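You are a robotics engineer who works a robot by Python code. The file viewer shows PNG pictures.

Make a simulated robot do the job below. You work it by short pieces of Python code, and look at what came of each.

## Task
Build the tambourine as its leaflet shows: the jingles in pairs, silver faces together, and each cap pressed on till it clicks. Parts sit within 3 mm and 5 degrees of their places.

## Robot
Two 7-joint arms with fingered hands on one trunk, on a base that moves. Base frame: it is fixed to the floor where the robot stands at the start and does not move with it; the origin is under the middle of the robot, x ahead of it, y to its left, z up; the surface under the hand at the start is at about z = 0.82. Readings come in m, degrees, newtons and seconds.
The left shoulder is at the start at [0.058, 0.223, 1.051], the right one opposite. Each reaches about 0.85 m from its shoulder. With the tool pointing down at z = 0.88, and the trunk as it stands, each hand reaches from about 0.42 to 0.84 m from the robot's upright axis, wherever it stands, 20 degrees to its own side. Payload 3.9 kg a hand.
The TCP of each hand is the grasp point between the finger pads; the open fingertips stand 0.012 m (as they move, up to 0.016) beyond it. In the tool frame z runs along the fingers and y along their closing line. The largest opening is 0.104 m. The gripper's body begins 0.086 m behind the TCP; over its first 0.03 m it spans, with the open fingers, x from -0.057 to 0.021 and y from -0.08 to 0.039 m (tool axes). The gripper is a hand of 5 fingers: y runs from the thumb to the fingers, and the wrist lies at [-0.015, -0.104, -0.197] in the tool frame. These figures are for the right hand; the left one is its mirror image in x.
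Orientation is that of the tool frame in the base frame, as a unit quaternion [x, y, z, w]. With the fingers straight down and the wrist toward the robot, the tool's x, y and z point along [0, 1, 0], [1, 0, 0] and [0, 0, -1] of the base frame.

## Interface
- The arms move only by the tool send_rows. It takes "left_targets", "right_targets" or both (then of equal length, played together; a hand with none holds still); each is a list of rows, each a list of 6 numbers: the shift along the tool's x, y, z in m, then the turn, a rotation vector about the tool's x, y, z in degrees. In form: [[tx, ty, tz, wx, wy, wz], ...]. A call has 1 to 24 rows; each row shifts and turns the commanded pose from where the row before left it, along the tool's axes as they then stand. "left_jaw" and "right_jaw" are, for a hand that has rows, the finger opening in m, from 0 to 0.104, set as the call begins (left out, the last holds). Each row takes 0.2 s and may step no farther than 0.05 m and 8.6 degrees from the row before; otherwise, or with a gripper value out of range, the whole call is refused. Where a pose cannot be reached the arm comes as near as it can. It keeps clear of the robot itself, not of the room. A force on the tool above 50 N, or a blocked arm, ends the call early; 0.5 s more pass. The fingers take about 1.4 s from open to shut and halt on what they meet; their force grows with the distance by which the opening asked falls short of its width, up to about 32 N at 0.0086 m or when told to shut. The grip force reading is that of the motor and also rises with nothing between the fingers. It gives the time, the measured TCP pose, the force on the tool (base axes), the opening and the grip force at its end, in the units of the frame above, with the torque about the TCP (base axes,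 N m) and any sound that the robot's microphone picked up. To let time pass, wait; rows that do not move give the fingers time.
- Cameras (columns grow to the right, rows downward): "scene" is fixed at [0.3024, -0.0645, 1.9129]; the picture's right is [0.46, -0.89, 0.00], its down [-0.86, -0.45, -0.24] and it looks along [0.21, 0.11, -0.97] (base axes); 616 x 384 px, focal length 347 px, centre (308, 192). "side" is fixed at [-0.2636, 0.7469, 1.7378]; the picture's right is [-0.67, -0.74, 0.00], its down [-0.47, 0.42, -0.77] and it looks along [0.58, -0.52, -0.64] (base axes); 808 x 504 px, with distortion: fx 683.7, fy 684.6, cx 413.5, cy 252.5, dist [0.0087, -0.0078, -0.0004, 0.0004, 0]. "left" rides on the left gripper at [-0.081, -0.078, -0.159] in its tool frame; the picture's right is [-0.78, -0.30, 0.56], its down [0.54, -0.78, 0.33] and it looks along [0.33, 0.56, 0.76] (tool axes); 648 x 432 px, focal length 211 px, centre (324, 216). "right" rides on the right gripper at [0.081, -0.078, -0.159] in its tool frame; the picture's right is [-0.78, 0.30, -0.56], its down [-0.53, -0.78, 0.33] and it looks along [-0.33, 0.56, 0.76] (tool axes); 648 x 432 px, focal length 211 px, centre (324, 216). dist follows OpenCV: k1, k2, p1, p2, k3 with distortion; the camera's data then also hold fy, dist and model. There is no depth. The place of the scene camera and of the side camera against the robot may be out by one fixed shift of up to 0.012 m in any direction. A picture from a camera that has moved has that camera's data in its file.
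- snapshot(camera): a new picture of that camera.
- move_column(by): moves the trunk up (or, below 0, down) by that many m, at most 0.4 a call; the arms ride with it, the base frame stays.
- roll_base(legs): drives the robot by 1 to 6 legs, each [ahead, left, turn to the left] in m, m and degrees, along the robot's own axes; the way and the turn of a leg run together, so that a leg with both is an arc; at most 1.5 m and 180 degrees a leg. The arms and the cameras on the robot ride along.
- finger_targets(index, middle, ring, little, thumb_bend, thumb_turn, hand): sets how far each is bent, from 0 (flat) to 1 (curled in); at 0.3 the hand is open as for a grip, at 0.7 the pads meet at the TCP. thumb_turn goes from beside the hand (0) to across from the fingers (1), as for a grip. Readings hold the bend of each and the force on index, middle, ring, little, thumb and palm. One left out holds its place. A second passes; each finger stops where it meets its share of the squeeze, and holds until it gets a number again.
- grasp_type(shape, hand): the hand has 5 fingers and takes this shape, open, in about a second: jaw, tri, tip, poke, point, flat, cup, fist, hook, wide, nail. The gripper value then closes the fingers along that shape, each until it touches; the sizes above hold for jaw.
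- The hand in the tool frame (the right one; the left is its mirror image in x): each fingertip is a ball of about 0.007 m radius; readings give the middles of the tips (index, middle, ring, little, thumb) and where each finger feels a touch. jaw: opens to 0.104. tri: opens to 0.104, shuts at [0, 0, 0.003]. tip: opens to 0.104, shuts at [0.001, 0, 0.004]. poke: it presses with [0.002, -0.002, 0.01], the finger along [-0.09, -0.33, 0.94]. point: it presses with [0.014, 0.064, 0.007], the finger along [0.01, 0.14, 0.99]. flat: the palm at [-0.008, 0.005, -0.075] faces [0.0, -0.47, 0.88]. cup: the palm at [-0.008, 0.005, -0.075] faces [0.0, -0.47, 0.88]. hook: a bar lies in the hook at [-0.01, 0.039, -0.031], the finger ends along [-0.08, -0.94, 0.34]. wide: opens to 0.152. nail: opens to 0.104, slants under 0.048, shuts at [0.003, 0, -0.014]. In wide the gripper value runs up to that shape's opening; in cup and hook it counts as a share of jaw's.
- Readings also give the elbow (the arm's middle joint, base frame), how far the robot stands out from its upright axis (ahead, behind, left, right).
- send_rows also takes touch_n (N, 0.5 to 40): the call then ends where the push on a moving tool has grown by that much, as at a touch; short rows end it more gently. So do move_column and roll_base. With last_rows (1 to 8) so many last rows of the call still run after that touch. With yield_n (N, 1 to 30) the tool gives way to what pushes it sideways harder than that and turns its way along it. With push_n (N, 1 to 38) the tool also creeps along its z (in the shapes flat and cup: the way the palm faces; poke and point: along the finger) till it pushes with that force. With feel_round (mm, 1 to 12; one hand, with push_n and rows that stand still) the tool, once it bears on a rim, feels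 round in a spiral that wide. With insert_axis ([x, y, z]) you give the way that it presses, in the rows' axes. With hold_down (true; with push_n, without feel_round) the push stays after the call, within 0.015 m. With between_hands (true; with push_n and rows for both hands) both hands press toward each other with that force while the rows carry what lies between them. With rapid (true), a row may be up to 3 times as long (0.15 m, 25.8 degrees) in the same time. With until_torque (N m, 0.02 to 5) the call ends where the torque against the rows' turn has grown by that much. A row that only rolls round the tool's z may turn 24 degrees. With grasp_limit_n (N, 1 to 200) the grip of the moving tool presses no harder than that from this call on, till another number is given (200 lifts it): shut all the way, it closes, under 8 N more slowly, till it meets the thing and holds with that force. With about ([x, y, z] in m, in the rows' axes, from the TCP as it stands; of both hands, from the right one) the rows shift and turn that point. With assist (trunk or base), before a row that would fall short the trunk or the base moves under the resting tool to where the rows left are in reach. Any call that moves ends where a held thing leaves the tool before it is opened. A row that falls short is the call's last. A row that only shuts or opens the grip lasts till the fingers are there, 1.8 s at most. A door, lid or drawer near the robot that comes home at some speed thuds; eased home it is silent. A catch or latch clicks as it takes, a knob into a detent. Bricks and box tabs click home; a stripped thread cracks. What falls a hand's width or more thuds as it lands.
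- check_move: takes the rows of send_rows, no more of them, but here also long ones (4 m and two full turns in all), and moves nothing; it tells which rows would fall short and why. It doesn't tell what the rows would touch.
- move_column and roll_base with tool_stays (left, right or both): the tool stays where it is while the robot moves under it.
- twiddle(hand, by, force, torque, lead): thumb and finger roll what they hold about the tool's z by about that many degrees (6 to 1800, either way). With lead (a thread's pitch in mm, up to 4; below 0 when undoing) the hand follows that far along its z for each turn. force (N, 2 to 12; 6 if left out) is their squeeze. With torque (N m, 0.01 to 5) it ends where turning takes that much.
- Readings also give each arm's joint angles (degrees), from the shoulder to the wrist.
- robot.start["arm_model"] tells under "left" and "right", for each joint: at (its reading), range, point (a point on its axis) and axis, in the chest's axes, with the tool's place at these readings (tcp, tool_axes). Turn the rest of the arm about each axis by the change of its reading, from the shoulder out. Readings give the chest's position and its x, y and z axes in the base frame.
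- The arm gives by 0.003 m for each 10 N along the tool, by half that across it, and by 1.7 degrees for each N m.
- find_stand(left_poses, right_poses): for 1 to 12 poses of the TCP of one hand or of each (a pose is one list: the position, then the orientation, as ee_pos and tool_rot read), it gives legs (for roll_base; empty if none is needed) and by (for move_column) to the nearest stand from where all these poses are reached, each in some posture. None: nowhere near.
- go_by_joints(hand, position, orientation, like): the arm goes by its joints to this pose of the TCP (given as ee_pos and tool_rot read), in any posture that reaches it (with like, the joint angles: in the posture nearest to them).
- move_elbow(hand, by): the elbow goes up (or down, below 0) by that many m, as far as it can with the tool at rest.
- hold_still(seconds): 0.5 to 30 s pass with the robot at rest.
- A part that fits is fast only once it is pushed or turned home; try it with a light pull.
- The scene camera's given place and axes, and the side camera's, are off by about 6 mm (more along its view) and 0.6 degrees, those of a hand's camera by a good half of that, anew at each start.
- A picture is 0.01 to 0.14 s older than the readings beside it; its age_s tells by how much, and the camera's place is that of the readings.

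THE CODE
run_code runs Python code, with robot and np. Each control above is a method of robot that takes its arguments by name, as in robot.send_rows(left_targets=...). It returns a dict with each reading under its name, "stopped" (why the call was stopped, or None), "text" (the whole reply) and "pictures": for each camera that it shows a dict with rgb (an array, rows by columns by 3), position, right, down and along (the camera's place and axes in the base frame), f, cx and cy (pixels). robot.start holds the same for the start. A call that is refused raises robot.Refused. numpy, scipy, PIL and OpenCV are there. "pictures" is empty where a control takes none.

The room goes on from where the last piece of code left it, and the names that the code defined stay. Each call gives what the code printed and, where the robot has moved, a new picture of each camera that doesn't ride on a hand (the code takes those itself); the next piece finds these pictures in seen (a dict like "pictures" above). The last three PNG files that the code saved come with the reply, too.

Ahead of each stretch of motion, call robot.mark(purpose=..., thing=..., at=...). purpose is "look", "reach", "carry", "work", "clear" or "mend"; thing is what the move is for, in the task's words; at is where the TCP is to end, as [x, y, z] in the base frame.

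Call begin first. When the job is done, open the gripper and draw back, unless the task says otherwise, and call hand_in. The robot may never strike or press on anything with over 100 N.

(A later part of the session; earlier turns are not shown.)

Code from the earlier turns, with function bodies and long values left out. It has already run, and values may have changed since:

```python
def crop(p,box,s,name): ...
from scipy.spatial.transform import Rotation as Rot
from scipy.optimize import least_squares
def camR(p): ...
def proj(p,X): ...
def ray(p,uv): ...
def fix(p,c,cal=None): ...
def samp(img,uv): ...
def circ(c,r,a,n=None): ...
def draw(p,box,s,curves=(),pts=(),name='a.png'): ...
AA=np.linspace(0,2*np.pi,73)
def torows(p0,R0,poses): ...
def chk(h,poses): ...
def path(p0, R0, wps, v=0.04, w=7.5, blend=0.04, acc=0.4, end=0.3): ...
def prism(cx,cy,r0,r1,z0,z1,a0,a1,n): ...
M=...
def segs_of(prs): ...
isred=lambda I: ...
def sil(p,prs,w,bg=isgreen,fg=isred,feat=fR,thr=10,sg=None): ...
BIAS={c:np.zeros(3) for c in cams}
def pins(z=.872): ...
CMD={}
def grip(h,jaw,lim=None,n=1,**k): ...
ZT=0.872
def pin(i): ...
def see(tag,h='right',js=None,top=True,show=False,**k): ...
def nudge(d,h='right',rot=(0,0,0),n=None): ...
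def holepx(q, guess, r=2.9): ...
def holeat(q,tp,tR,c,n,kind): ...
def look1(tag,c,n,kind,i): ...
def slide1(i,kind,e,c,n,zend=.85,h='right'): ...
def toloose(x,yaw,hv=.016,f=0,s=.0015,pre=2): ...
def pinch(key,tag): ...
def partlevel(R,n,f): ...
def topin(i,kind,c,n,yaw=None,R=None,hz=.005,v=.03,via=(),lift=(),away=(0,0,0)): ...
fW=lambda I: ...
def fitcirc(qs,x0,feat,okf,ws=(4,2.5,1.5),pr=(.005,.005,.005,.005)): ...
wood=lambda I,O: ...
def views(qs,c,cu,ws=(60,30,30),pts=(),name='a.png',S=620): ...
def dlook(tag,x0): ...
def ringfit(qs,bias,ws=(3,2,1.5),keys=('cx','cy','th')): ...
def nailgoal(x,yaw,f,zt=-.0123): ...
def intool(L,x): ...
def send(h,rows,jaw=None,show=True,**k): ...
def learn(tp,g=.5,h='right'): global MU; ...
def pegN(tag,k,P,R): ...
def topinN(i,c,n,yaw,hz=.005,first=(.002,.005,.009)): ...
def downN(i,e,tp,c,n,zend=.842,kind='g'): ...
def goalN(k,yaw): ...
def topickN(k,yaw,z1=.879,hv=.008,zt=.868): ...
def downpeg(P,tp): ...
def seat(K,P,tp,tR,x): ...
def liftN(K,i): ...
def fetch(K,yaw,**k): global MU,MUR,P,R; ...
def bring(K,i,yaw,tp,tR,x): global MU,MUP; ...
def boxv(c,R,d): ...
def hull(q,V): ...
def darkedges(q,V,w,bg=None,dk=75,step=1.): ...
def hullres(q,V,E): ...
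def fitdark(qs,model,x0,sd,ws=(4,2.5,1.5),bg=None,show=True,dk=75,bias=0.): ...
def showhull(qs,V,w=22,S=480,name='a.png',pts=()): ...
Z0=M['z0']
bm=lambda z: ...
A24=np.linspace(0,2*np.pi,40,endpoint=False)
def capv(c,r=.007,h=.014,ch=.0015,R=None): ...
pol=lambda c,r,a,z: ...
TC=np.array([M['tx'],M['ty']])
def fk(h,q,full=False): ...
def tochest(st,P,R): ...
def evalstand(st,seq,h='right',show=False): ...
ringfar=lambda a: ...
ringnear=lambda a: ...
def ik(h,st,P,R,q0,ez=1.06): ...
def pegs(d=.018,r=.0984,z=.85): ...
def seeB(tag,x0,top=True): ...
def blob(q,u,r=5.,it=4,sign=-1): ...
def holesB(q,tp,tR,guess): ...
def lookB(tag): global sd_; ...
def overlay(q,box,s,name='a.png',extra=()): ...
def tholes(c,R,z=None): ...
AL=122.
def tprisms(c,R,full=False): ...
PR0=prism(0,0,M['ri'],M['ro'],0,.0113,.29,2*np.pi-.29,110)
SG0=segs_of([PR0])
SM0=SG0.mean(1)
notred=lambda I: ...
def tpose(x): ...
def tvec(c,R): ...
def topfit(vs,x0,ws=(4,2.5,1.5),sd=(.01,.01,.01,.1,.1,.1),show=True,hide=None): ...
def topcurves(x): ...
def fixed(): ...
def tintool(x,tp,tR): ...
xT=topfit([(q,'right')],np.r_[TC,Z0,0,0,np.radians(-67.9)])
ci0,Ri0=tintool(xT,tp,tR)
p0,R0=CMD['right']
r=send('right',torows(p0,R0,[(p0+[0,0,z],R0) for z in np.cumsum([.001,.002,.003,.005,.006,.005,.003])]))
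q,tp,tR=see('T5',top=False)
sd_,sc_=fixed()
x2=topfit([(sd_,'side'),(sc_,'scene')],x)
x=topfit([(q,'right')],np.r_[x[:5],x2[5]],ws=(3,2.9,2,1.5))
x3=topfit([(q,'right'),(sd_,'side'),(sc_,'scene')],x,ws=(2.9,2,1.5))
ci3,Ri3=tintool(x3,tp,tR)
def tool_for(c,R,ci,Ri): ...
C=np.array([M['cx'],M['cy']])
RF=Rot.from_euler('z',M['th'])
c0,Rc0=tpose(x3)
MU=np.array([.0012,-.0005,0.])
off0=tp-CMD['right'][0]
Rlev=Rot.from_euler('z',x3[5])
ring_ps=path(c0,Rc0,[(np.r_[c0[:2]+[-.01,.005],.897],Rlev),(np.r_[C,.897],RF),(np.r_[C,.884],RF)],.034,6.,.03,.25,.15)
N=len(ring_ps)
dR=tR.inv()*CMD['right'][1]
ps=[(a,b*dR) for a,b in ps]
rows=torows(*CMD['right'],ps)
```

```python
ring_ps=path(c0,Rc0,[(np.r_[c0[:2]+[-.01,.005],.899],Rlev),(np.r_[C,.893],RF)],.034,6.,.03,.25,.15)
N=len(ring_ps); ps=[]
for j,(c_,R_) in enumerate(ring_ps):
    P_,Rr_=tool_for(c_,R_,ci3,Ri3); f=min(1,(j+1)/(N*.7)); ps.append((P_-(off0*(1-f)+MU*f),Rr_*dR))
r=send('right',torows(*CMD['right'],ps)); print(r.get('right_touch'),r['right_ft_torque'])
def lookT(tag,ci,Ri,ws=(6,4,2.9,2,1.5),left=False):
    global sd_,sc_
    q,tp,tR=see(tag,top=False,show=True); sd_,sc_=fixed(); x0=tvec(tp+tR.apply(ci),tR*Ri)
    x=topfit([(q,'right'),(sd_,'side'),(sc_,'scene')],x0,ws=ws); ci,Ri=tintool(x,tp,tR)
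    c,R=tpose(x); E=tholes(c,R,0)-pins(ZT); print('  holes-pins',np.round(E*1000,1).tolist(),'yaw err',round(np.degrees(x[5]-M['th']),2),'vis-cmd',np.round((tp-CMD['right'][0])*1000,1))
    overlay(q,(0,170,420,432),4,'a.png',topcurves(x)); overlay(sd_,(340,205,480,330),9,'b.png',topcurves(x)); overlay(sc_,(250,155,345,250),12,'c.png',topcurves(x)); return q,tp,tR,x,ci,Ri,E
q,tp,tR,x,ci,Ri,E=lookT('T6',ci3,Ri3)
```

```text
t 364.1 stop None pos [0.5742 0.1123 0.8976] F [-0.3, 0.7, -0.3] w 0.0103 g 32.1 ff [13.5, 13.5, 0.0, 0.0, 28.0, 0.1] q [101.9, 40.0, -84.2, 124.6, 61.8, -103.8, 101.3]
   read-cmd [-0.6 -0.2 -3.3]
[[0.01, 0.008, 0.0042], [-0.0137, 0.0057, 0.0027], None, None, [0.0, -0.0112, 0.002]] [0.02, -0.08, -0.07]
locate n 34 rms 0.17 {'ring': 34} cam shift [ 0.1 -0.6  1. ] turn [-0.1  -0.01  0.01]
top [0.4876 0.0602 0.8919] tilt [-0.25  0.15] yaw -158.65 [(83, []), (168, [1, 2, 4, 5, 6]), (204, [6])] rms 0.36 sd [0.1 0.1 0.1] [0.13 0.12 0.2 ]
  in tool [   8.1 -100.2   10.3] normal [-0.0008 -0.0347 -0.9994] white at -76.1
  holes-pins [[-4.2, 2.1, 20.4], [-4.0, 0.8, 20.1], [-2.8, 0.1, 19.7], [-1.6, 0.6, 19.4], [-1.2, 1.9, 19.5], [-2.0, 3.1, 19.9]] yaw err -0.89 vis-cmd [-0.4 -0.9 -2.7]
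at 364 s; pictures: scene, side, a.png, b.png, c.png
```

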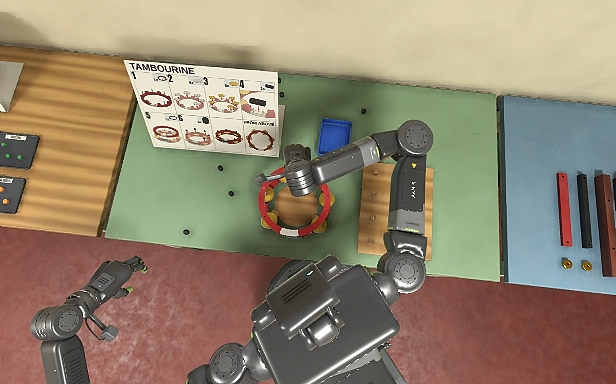

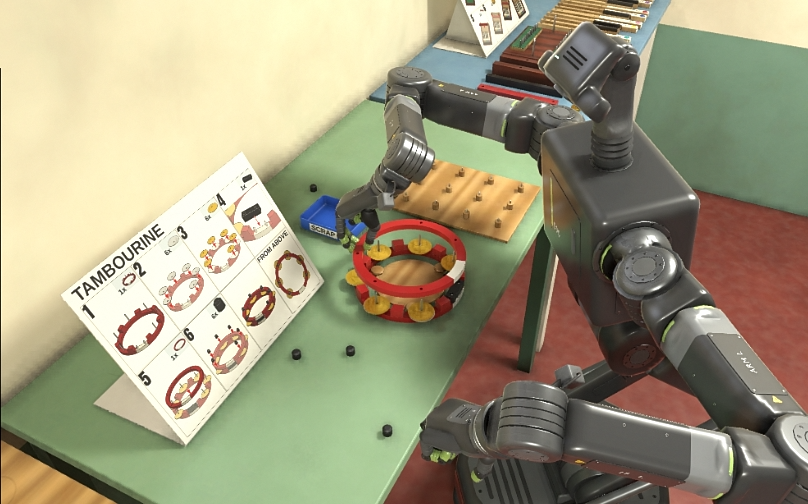

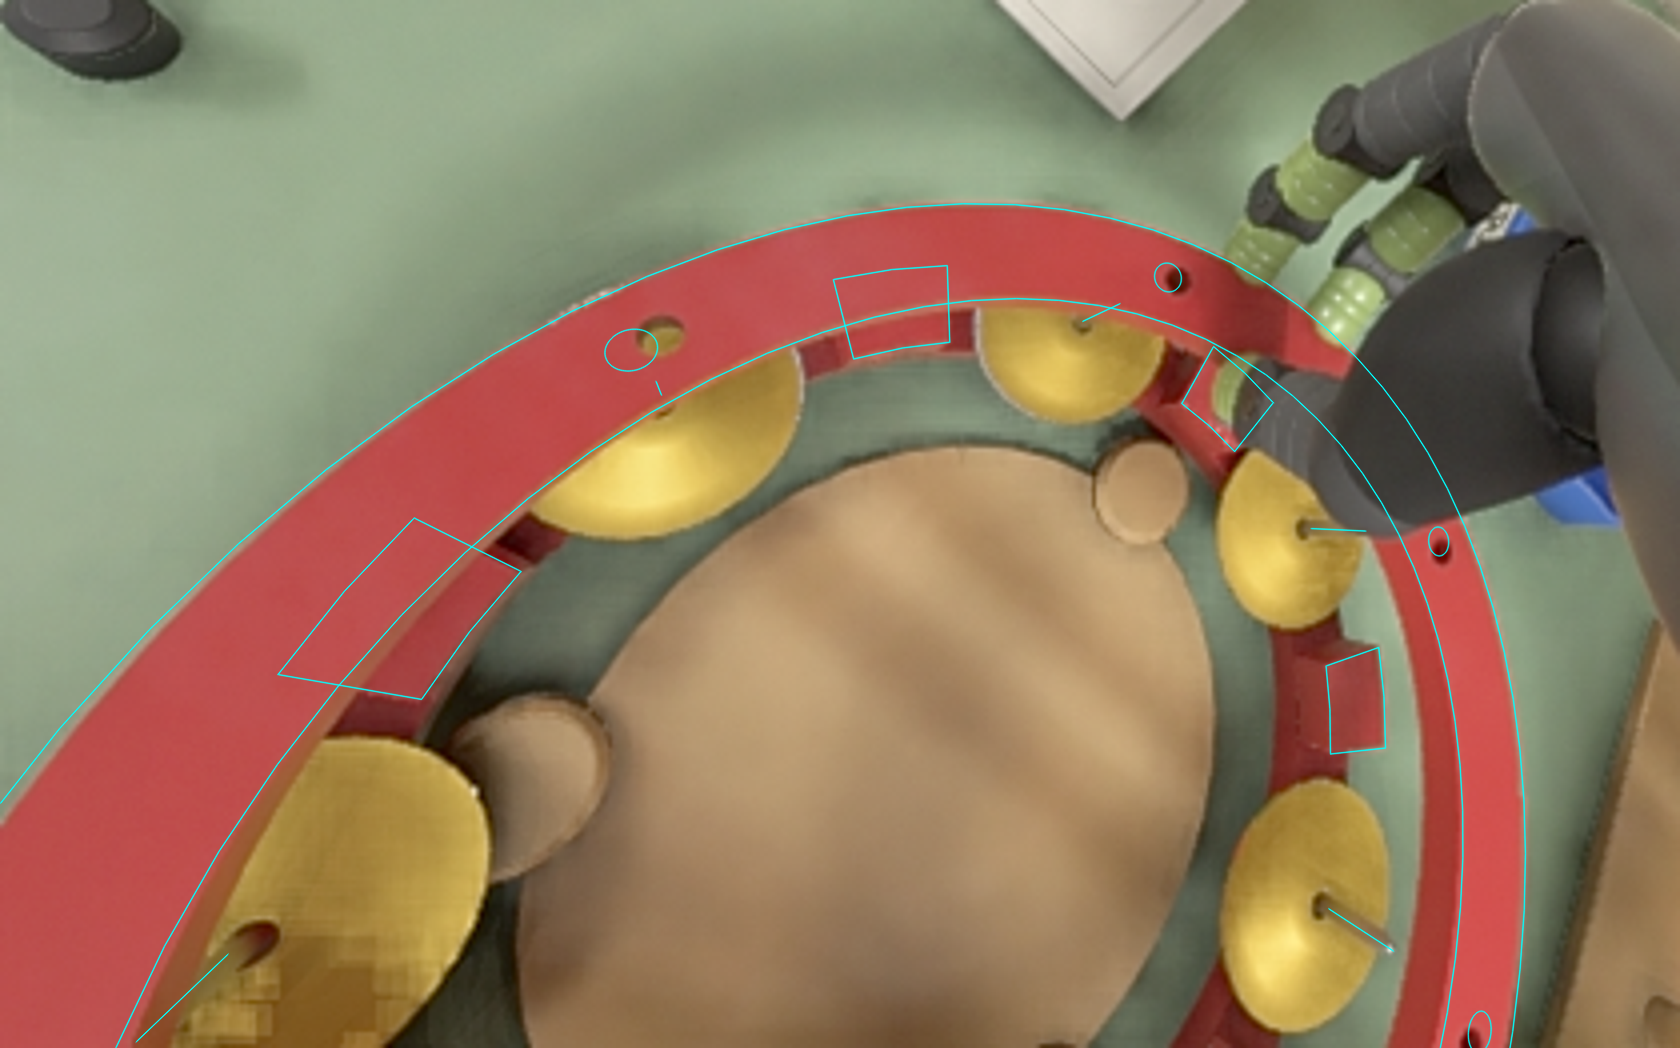

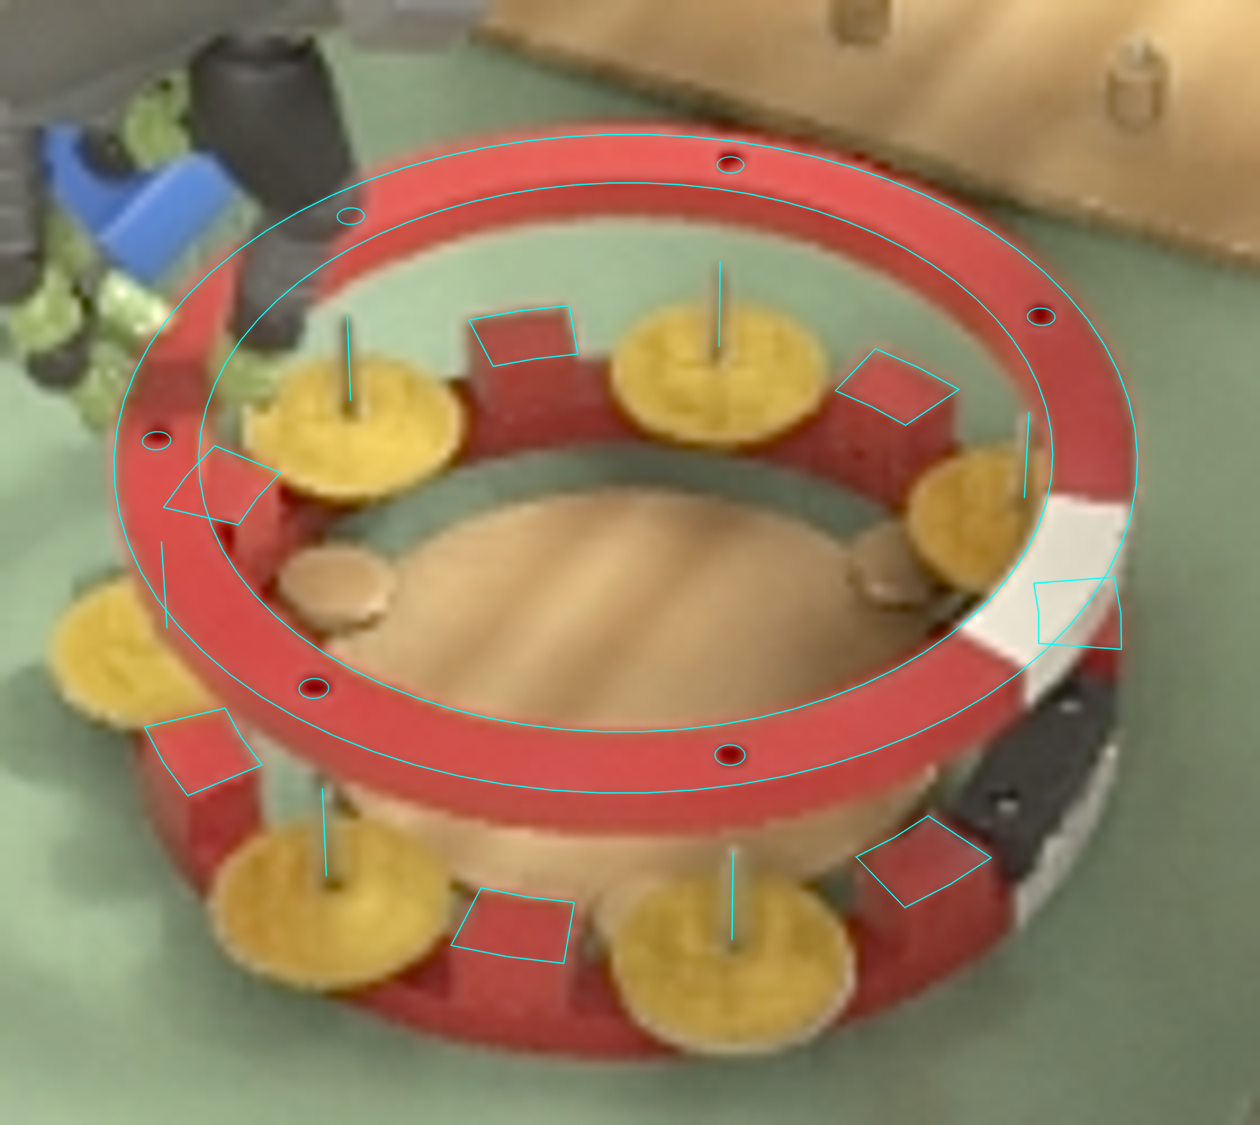

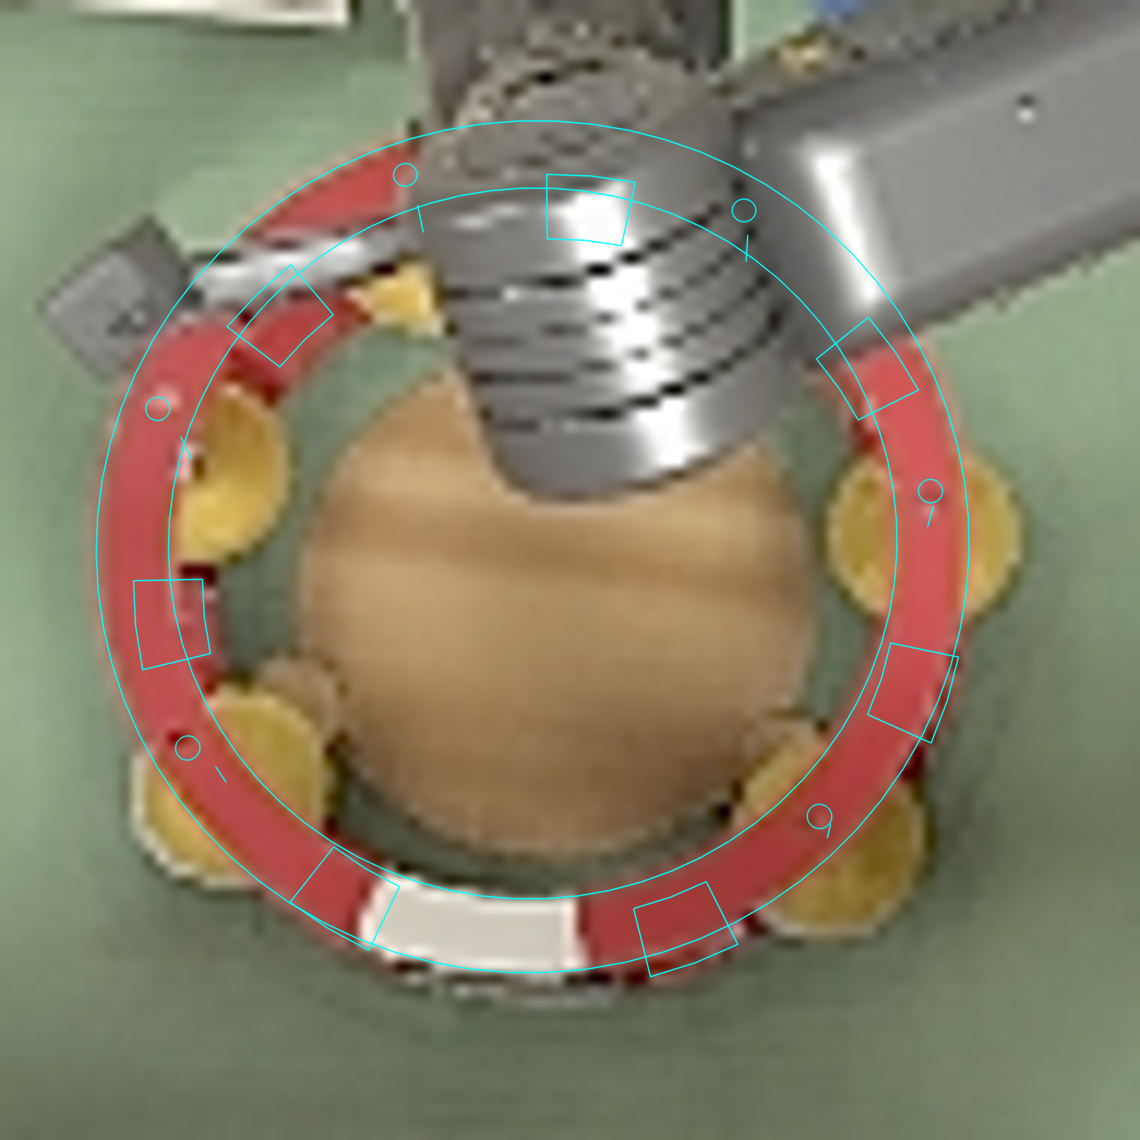

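```python
def findholes(q_,x,span=4.,step=.25):
    # slide each hole along its circle; returns hole index -> pixel
    c,R=tpose(x); g=dict(q_); F=np.clip(q_['rgb'][...,0].astype(float)-q_['rgb'][...,1],0,255); g['rgb']=np.repeat(F[...,None],3,2); out={}
    Hh,Ww=F.shape
    for i in range(6):
        best=None
        for da in np.arange(-span,span+.01,step):
            X=tholes(c,R*Rot.from_euler('z',da,degrees=True),.0113)[i]
            if (X-q_['position'])@camR(q_)[2]<.03: continue
            ui=proj(q_,circ(X,.0015,A24[::4],x[3:5])); uo=proj(q_,circ(X,.0052,A24[::2],x[3:5]))
            if uo.min()<1 or uo[:,0].max()>Ww-1 or uo[:,1].max()>Hh-1: continue
            O=samp(q_['rgb'],uo)
            if isred(O).mean()<.85: continue
            fo=np.median(O[:,0]-O[:,1]); I=samp(q_['rgb'],ui); s=1-np.mean(np.clip(I[:,0]-I[:,1],0,None))/fo
            if best is None or s>best[0]: best=(s,X)
        if best is None or best[0]<.15: continue
        X=best[1]; cu=circ(X,.003,A24,x[3:5]); n=R.apply([0,0,1]); e1=R.apply([1,0,0]); e2=R.apply([0,1,0])
        for _ in range(4):
            a,b=np.meshgrid(np.arange(-.005,.00501,.00025),np.arange(-.005,.00501,.00025)); m=np.hypot(a,b)<=.005; Pp=X+a[m][:,None]*e1+b[m][:,None]*e2
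            I=samp(q_['rgb'],proj(q_,Pp)); f=I[:,0]-I[:,1]; fo=np.median(f[np.hypot(a[m],b[m])>.0043]); d=np.clip(1-f/fo,0,None); w=np.clip((d-.2*min(d.max(),.8))/(.4*min(d.max(),.8)),0,1)
            X=(Pp*w[:,None]).sum(0)/w.sum()
        out[i]=proj(q_,X)[0]
    return out
def topfit2(vs,x0,ws=(3,2,1.5),sd=(.01,.01,.01,.1,.1,.1),show=True,span=4.):
    x=np.array(x0,float); x0=x.copy()
    for k,w in enumerate(ws):
        c,R=tpose(x); prs=[tuple(c+R.apply(v) for v in PR0)]; E=[sil(q_,prs,w if cam in('left','right') else min(w,3),bg=notred) for q_,cam in vs]
        H=[findholes(q_,x,span if k<2 else 1.) if k else {} for q_,cam in vs]
        def f(z):
            c,R=tpose(z); S=c+R.apply(SM0); Hs=tholes(c,R,.0113); e=[]
            for (q_,cam),(i,p_,n),h in zip(vs,E,H):
                if len(i): e.append((((proj(q_,S[i])-p_)*n).sum(1)+BIAS[cam][2]+.1)/.4)
                for j,u in h.items(): e+= [(proj(q_,Hs[j])[0]-u)/(.35 if cam=='right' else .25)]*(2 if cam=='scene' else 4)
            e=np.concatenate(e); return np.r_[np.sign(e)*np.sqrt(2*(np.sqrt(1+e*e)-1))*.6,(z-x0)/sd]
        s=least_squares(f,x,x_scale=[.001]*3+[.01]*3); x=s.x
    sg=np.sqrt(np.diag(np.linalg.inv(s.jac.T@s.jac))); Hs=tholes(*tpose(x),.0113)
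    if show: print('top',[c for _,c in vs],np.round(x[:3],4),'tilt',np.round(np.degrees(x[3:5]),2),'yaw',round(np.degrees(x[5]),2),[(len(e[0]),{j+1:np.round(u-proj(v[0],Hs[j])[0],1).tolist() for j,u in h.items()}) for e,h,v in zip(E,H,vs)],'sd',np.round(sg[:3]*1000,1),np.round(np.degrees(sg[3:]),2))
    return x
q0_,sd0_,sc0_=q,sd_,sc_
q,tp,tR=see('T7',top=False); sd_,sc_=fixed()
for v in([(q0_,'right')],[(q,'right')],[(sd0_,'side')],[(sd_,'side')],[(sc_,'scene')],[(q,'right'),(sd_,'side'),(sc_,'scene')]): xx=topfit2(v,x,ws=(3,2.5,2,1.5))
x=xx; ci,Ri=tintool(x,tp,tR); overlay(q,(0,170,420,432),4,'a.png',topcurves(x));
```

```text
top ['right'] [0.4881 0.061  0.8887] tilt [-0.81 -1.34] yaw -160.78 [(92, {3: [-0.1, -0.1], 4: [0.2, 0.1], 5: [0.1, 0.4]})] sd [0.1 0.2 0.4] [0.22 0.33 0.12]
top ['right'] [0.4881 0.061  0.8887] tilt [-0.83 -1.36] yaw -160.78 [(93, {3: [-0.1, -0.1], 4: [0.3, 0.1], 5: [0.1, 0.4]})] sd [0.1 0.2 0.4] [0.23 0.33 0.12]
top ['side'] [0.4897 0.0581 0.8903] tilt [-0.31 -0.68] yaw -158.72 [(168, {4: [-0.9, -2.9], 5: [0.1, 0.0], 6: [0.0, -0.8]})] sd [1.4 1.3 1.6] [0.18 0.18 0.2 ]
top ['side'] [0.4898 0.058  0.8902] tilt [-0.28 -0.7 ] yaw -158.7 [(173, {4: [-1.1, -2.9], 5: [0.1, 0.1], 6: [0.0, -0.7]})] sd [1.4 1.3 1.6] [0.18 0.18 0.2 ]
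top ['scene'] [0.4881 0.0607 0.8905] tilt [-0.03 -0.61] yaw -158.92 [(204, {})] sd [0.4 0.3 2.2] [1.11 1.53 5.72]
top ['right', 'side', 'scene'] [0.488  0.0603 0.8916] tilt [-0.59  0.47] yaw -160.48 [(82, {3: [-0.2, -0.1], 4: [-0.4, -0.2], 5: [0.3, -0.1]}), (168, {}), (195, {})] sd [0.1 0.1 0.2] [0.14 0.13 0.08]
  in tool [  8.  -99.8  10.5] normal [ 0.0008 -0.0266 -0.9996] white at -74.27
at 364 s; pictures: a.png
```

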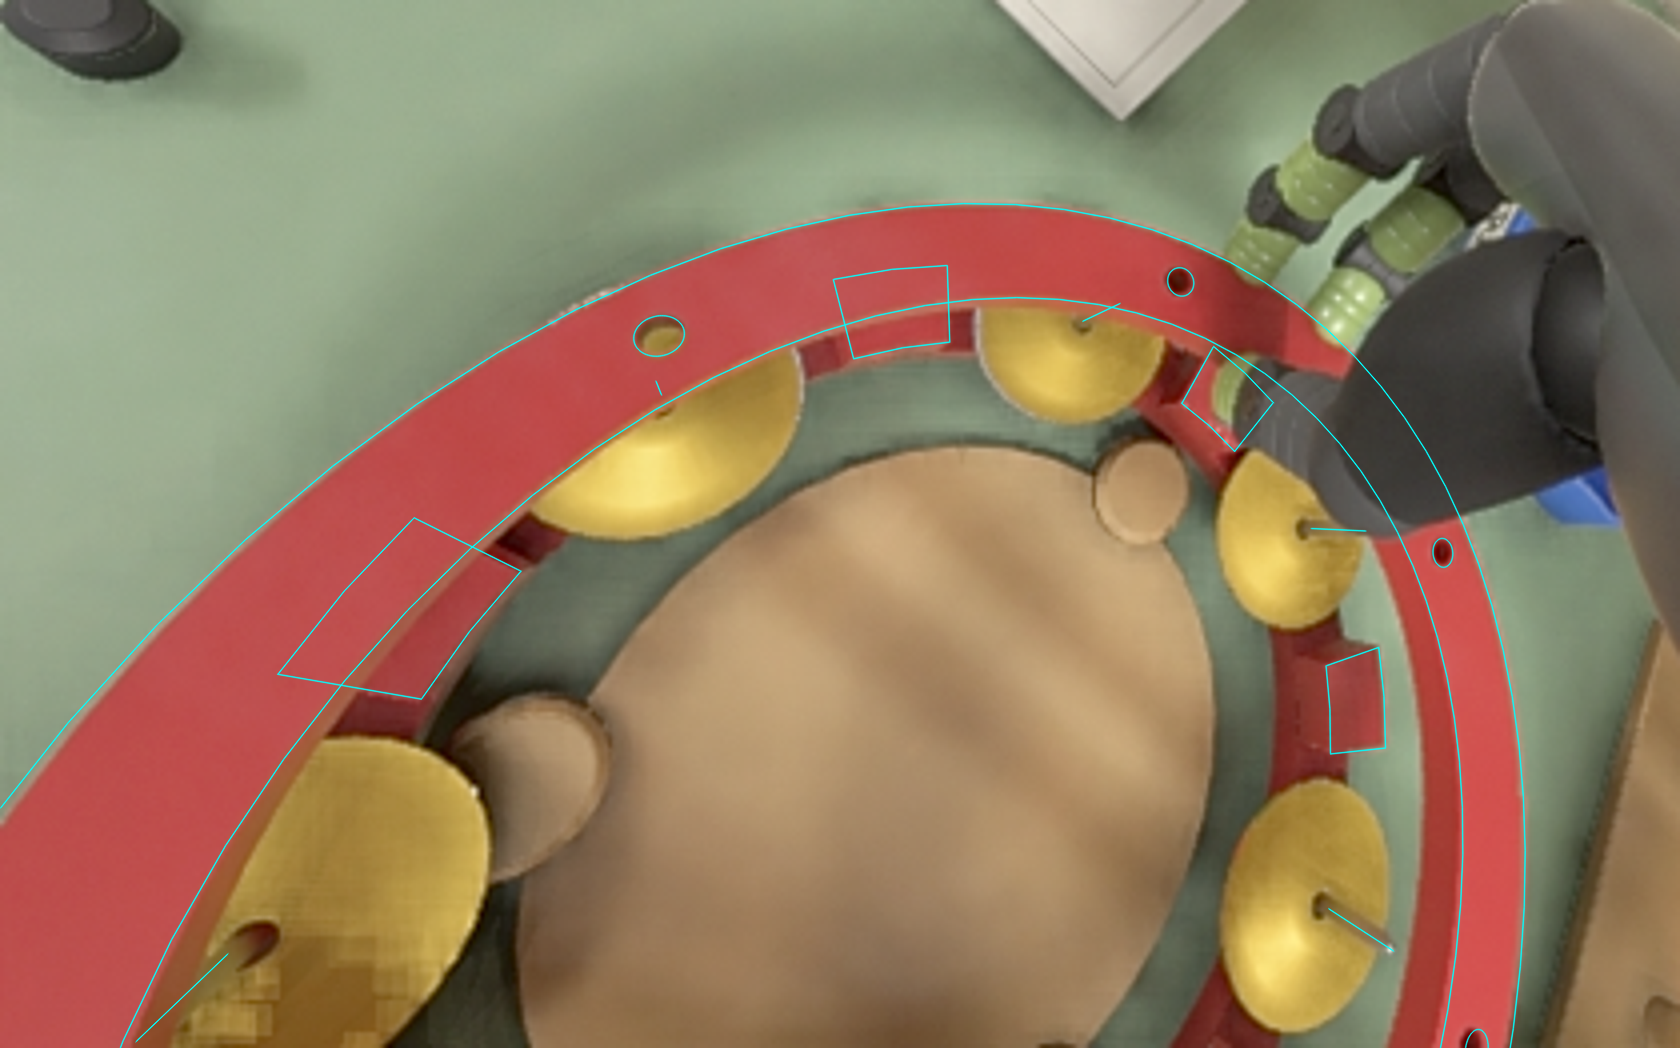

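```python
import inspect
print(x,ci,Ri.as_rotvec(degrees=True), RF.as_rotvec(degrees=True), C)
```

```text
[ 0.488   0.0603  0.8916 -0.0102  0.0083 -2.8009] [ 0.008  -0.0998  0.0105] [ 142.5425 -107.9517    1.4922] [   0.        0.     -157.7625] [0.4904 0.0585]
at 364 s; pictures: none, as the robot has not moved
```

```python
q,tp,tR=see('t_a',top=False,show=True); sd_,sc_=fixed()
crop(q,(0,0,648,432),2.4,'a.png'); crop(sd_,(330,180,500,340),8,'b.png'); crop(sc_,(240,145,355,260),10,'c.png')
print(tp,tp-CMD['right'][0],(tR*CMD['right'][1].inv()).as_rotvec(degrees=True))
```

```text
locate n 35 rms 0.18 {'ring': 35} cam shift [ 0.1 -0.6  1. ] turn [-0.1  -0.01  0.03]
[0.5744 0.1116 0.8982] [-0.0004 -0.0009 -0.0027] [-0.4089  0.012   0.196 ]
at 364 s; pictures: a.png, b.png, c.png
```

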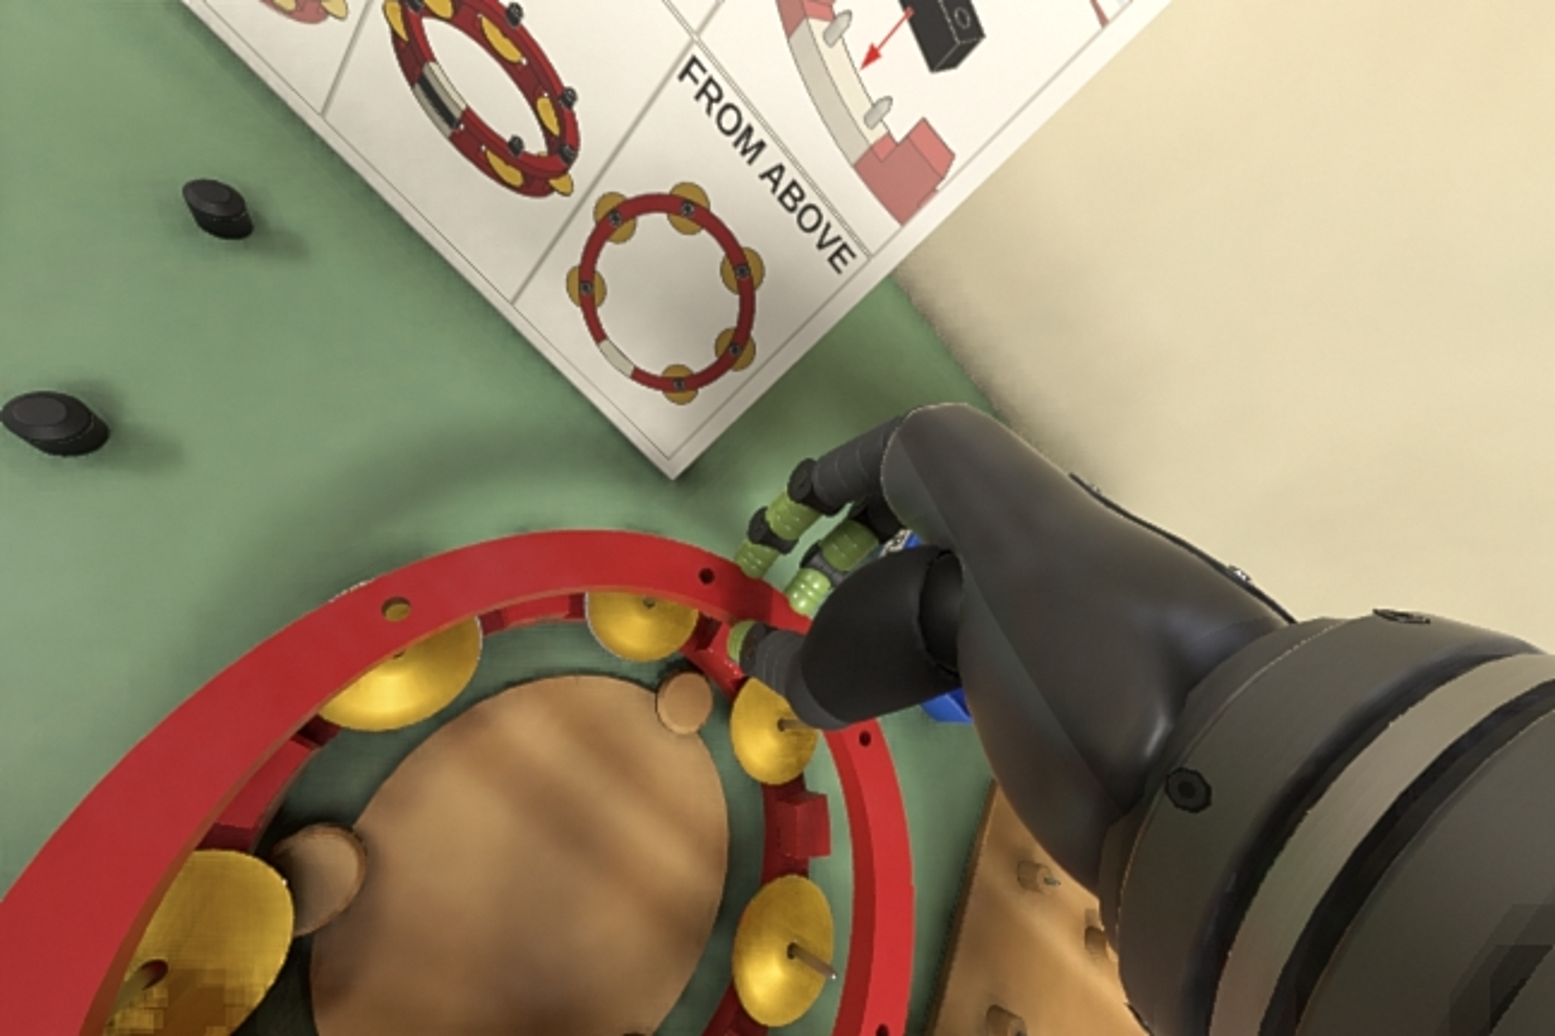

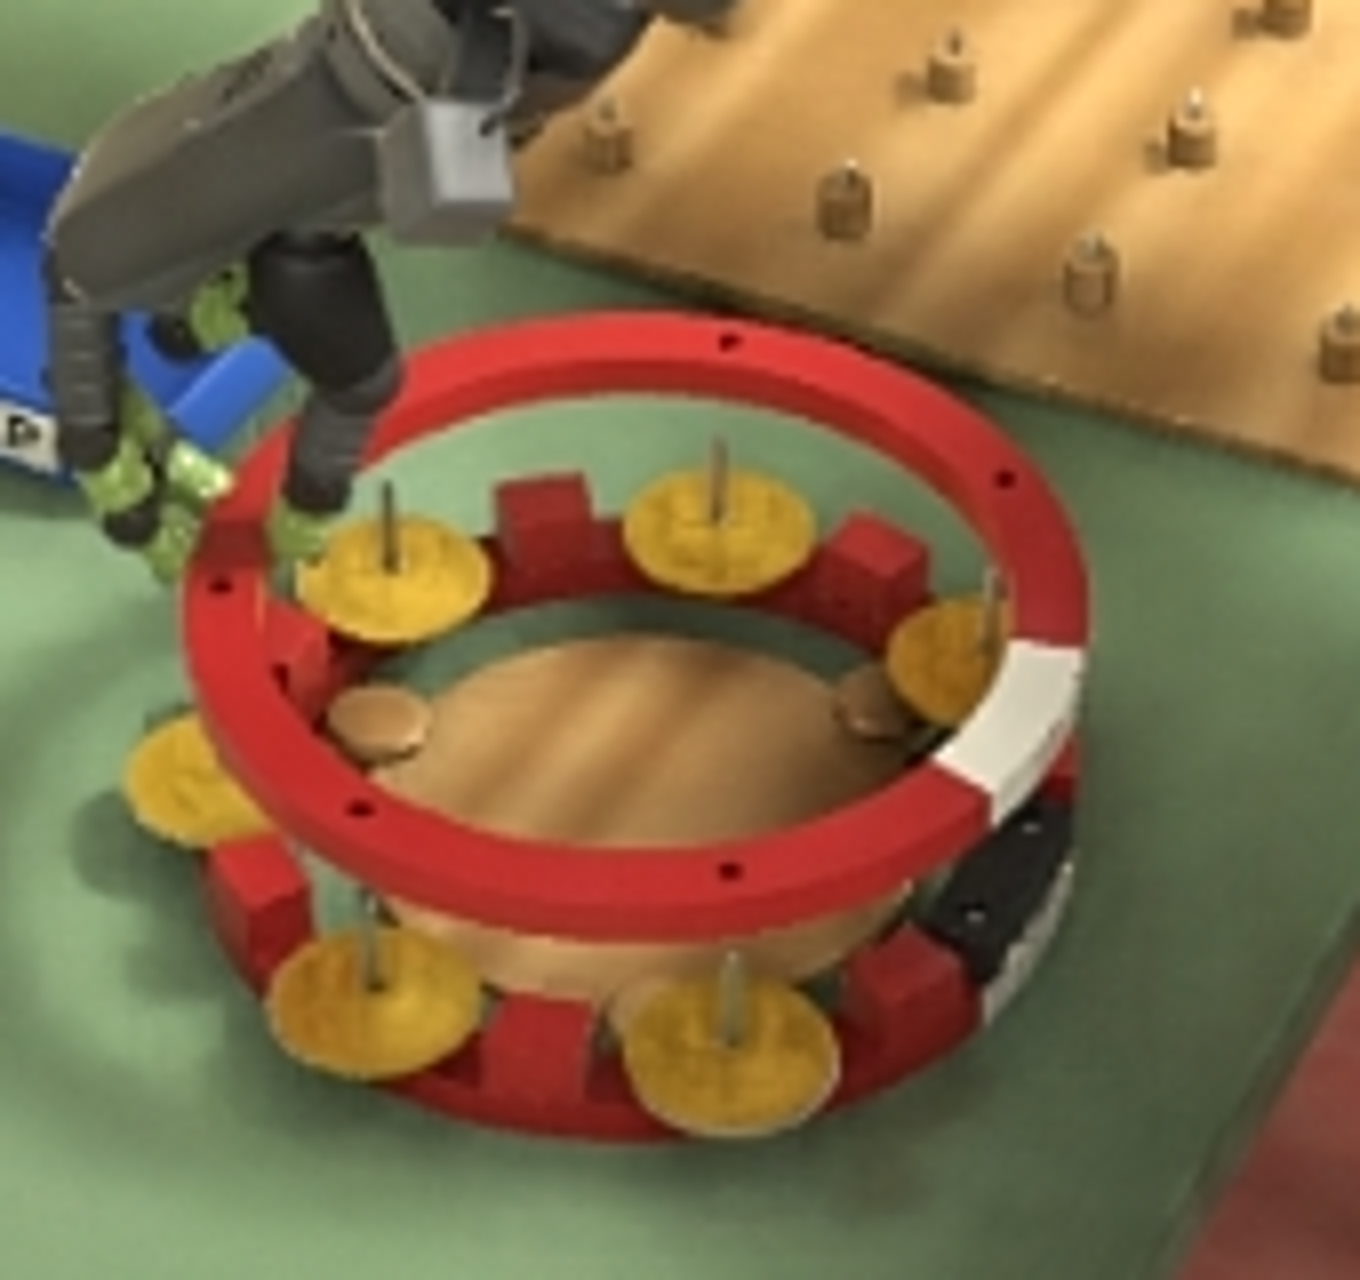

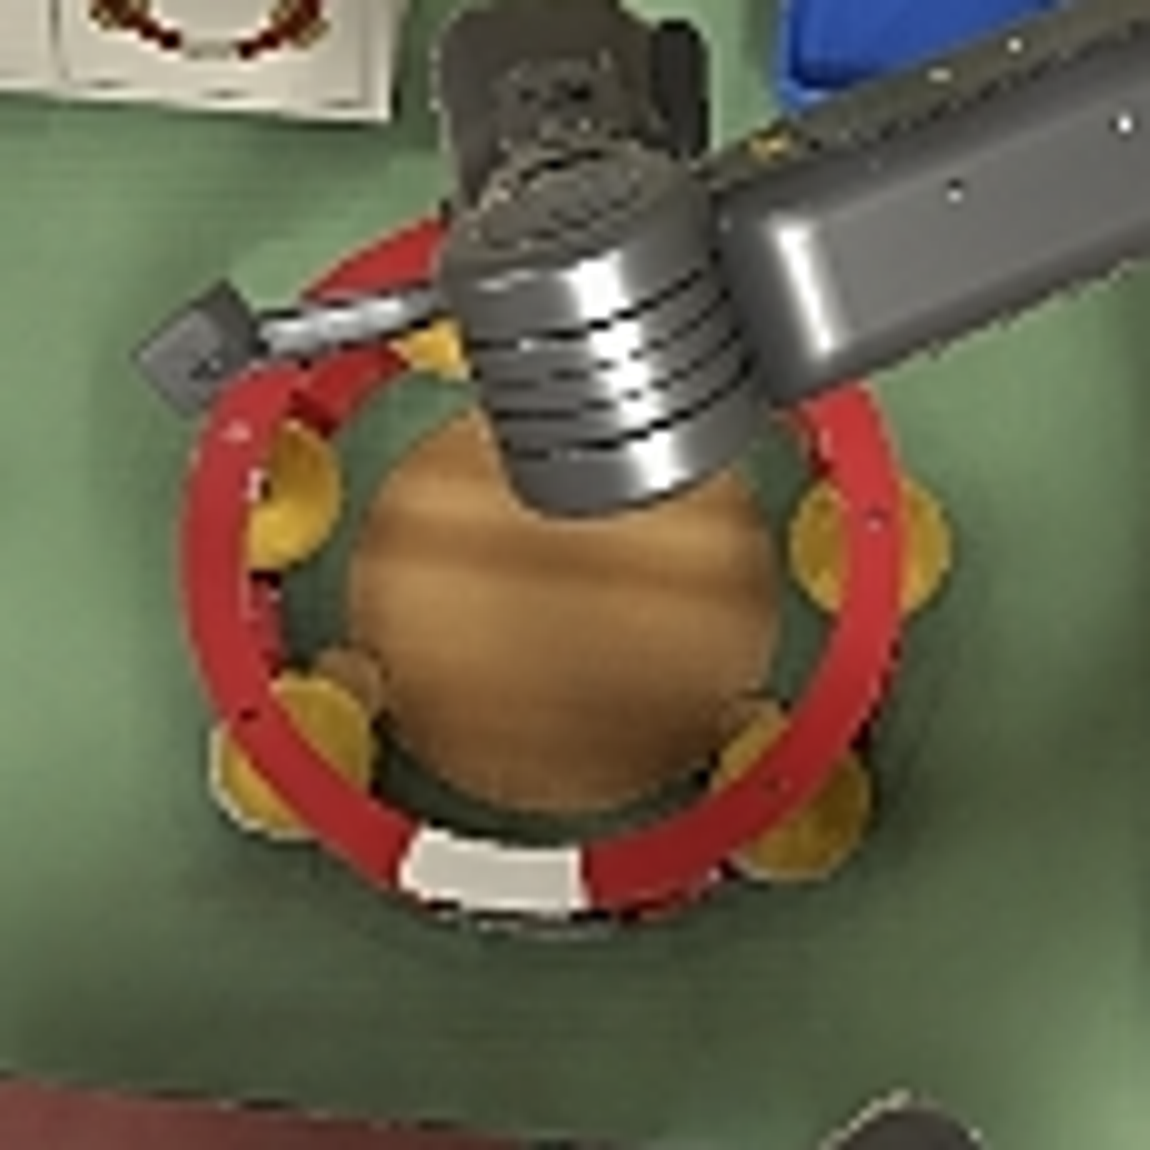

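```python
x=topfit([(q,'right'),(sd_,'side'),(sc_,'scene')],x,ws=(4,2.9,2,1.5))
c,R=tpose(x); n=R.apply([0,0,1])
def onplane(p,uv,c,n):
    d=ray(p,uv)[0]; return p['position']+d*((c-p['position'])@n)/(d@n)
def rep(p,uv,i,nm):
    X=onplane(p,uv,c+n*.0113,n); d=X-c-n*.0113; a=np.degrees(np.arctan2(d[1],d[0]))-i*360/7; a=(a+180)%360-180
    print(nm,i,np.round(uv,2),'r',round(np.linalg.norm(d)*1000,1),'yaw',round(a,2),'X-pin',np.round((X-pin(i))*1000,1))
for i,u in {2:(730,342),1:(1006,479),6:(731,871),5:(361,808),4:(220,585)}.items(): rep(sd_,np.array(u)/8+[330,180],i,'side')
for i,u in {5:(397,608),4:(707,576),3:(864,739),2:(882,1031)}.items(): rep(q,np.array(u)/2.4,i,'hand')
for i,u in {5:(236,432),6:(250,715),1:(775,783),2:(877,519)}.items(): rep(sc_,np.array(u)/10+[240,145],i,'scene')
overlay(q,(0,190,420,432),4,'a.png',topcurves(x)); overlay(sd_,(340,205,480,330),10,'b.png',topcurves(x)); overlay(sc_,(250,155,345,250),12,'c.png',topcurves(x))
```

```text
top [0.4876 0.0602 0.8919] tilt [-0.25  0.14] yaw -158.65 [(83, []), (169, [1, 2, 4, 5, 6]), (200, [6])] rms 0.36 sd [0.1 0.1 0.1] [0.13 0.12 0.21]
side 2 [421.25 222.75] r 101.9 yaw -158.5 X-pin [-2.7 -0.5 31.4]
side 1 [455.75 239.88] r 100.5 yaw -158.18 X-pin [-3.6  1.4 31.7]
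side 6 [421.38 288.88] r 100.0 yaw -158.39 X-pin [-2.2  2.7 31.2]
side 5 [375.12 281.  ] r 98.7 yaw -158.97 X-pin [-0.5  0.8 30.8]
side 4 [357.5  253.12] r 100.0 yaw -160.08 X-pin [ 0.2 -1.  30.7]
hand 5 [165.42 253.33] r 100.2 yaw -160.96 X-pin [ 2.8  2.7 30.8]
hand 4 [294.58 240.  ] r 100.3 yaw -159.97 X-pin [ 0.3 -0.7 30.7]
hand 3 [360.   307.92] r 99.2 yaw -159.77 X-pin [-3.8 -1.7 31. ]
hand 2 [367.5  429.58] r 97.7 yaw -159.4 X-pin [-6.3  2.  31.4]
scene 5 [263.6 188.2] r 99.7 yaw -160.38 X-pin [ 1.8  2.1 30.8]
scene 6 [265.  216.5] r 100.4 yaw -160.47 X-pin [-0.6  6.  31.2]
scene 1 [317.5 223.3] r 98.9 yaw -159.92 X-pin [-6.   3.9 31.7]
scene 2 [327.7 196.9] r 100.1 yaw -160.38 X-pin [-6.5 -0.9 31.4]
at 364 s; pictures: a.png, b.png, c.png
```

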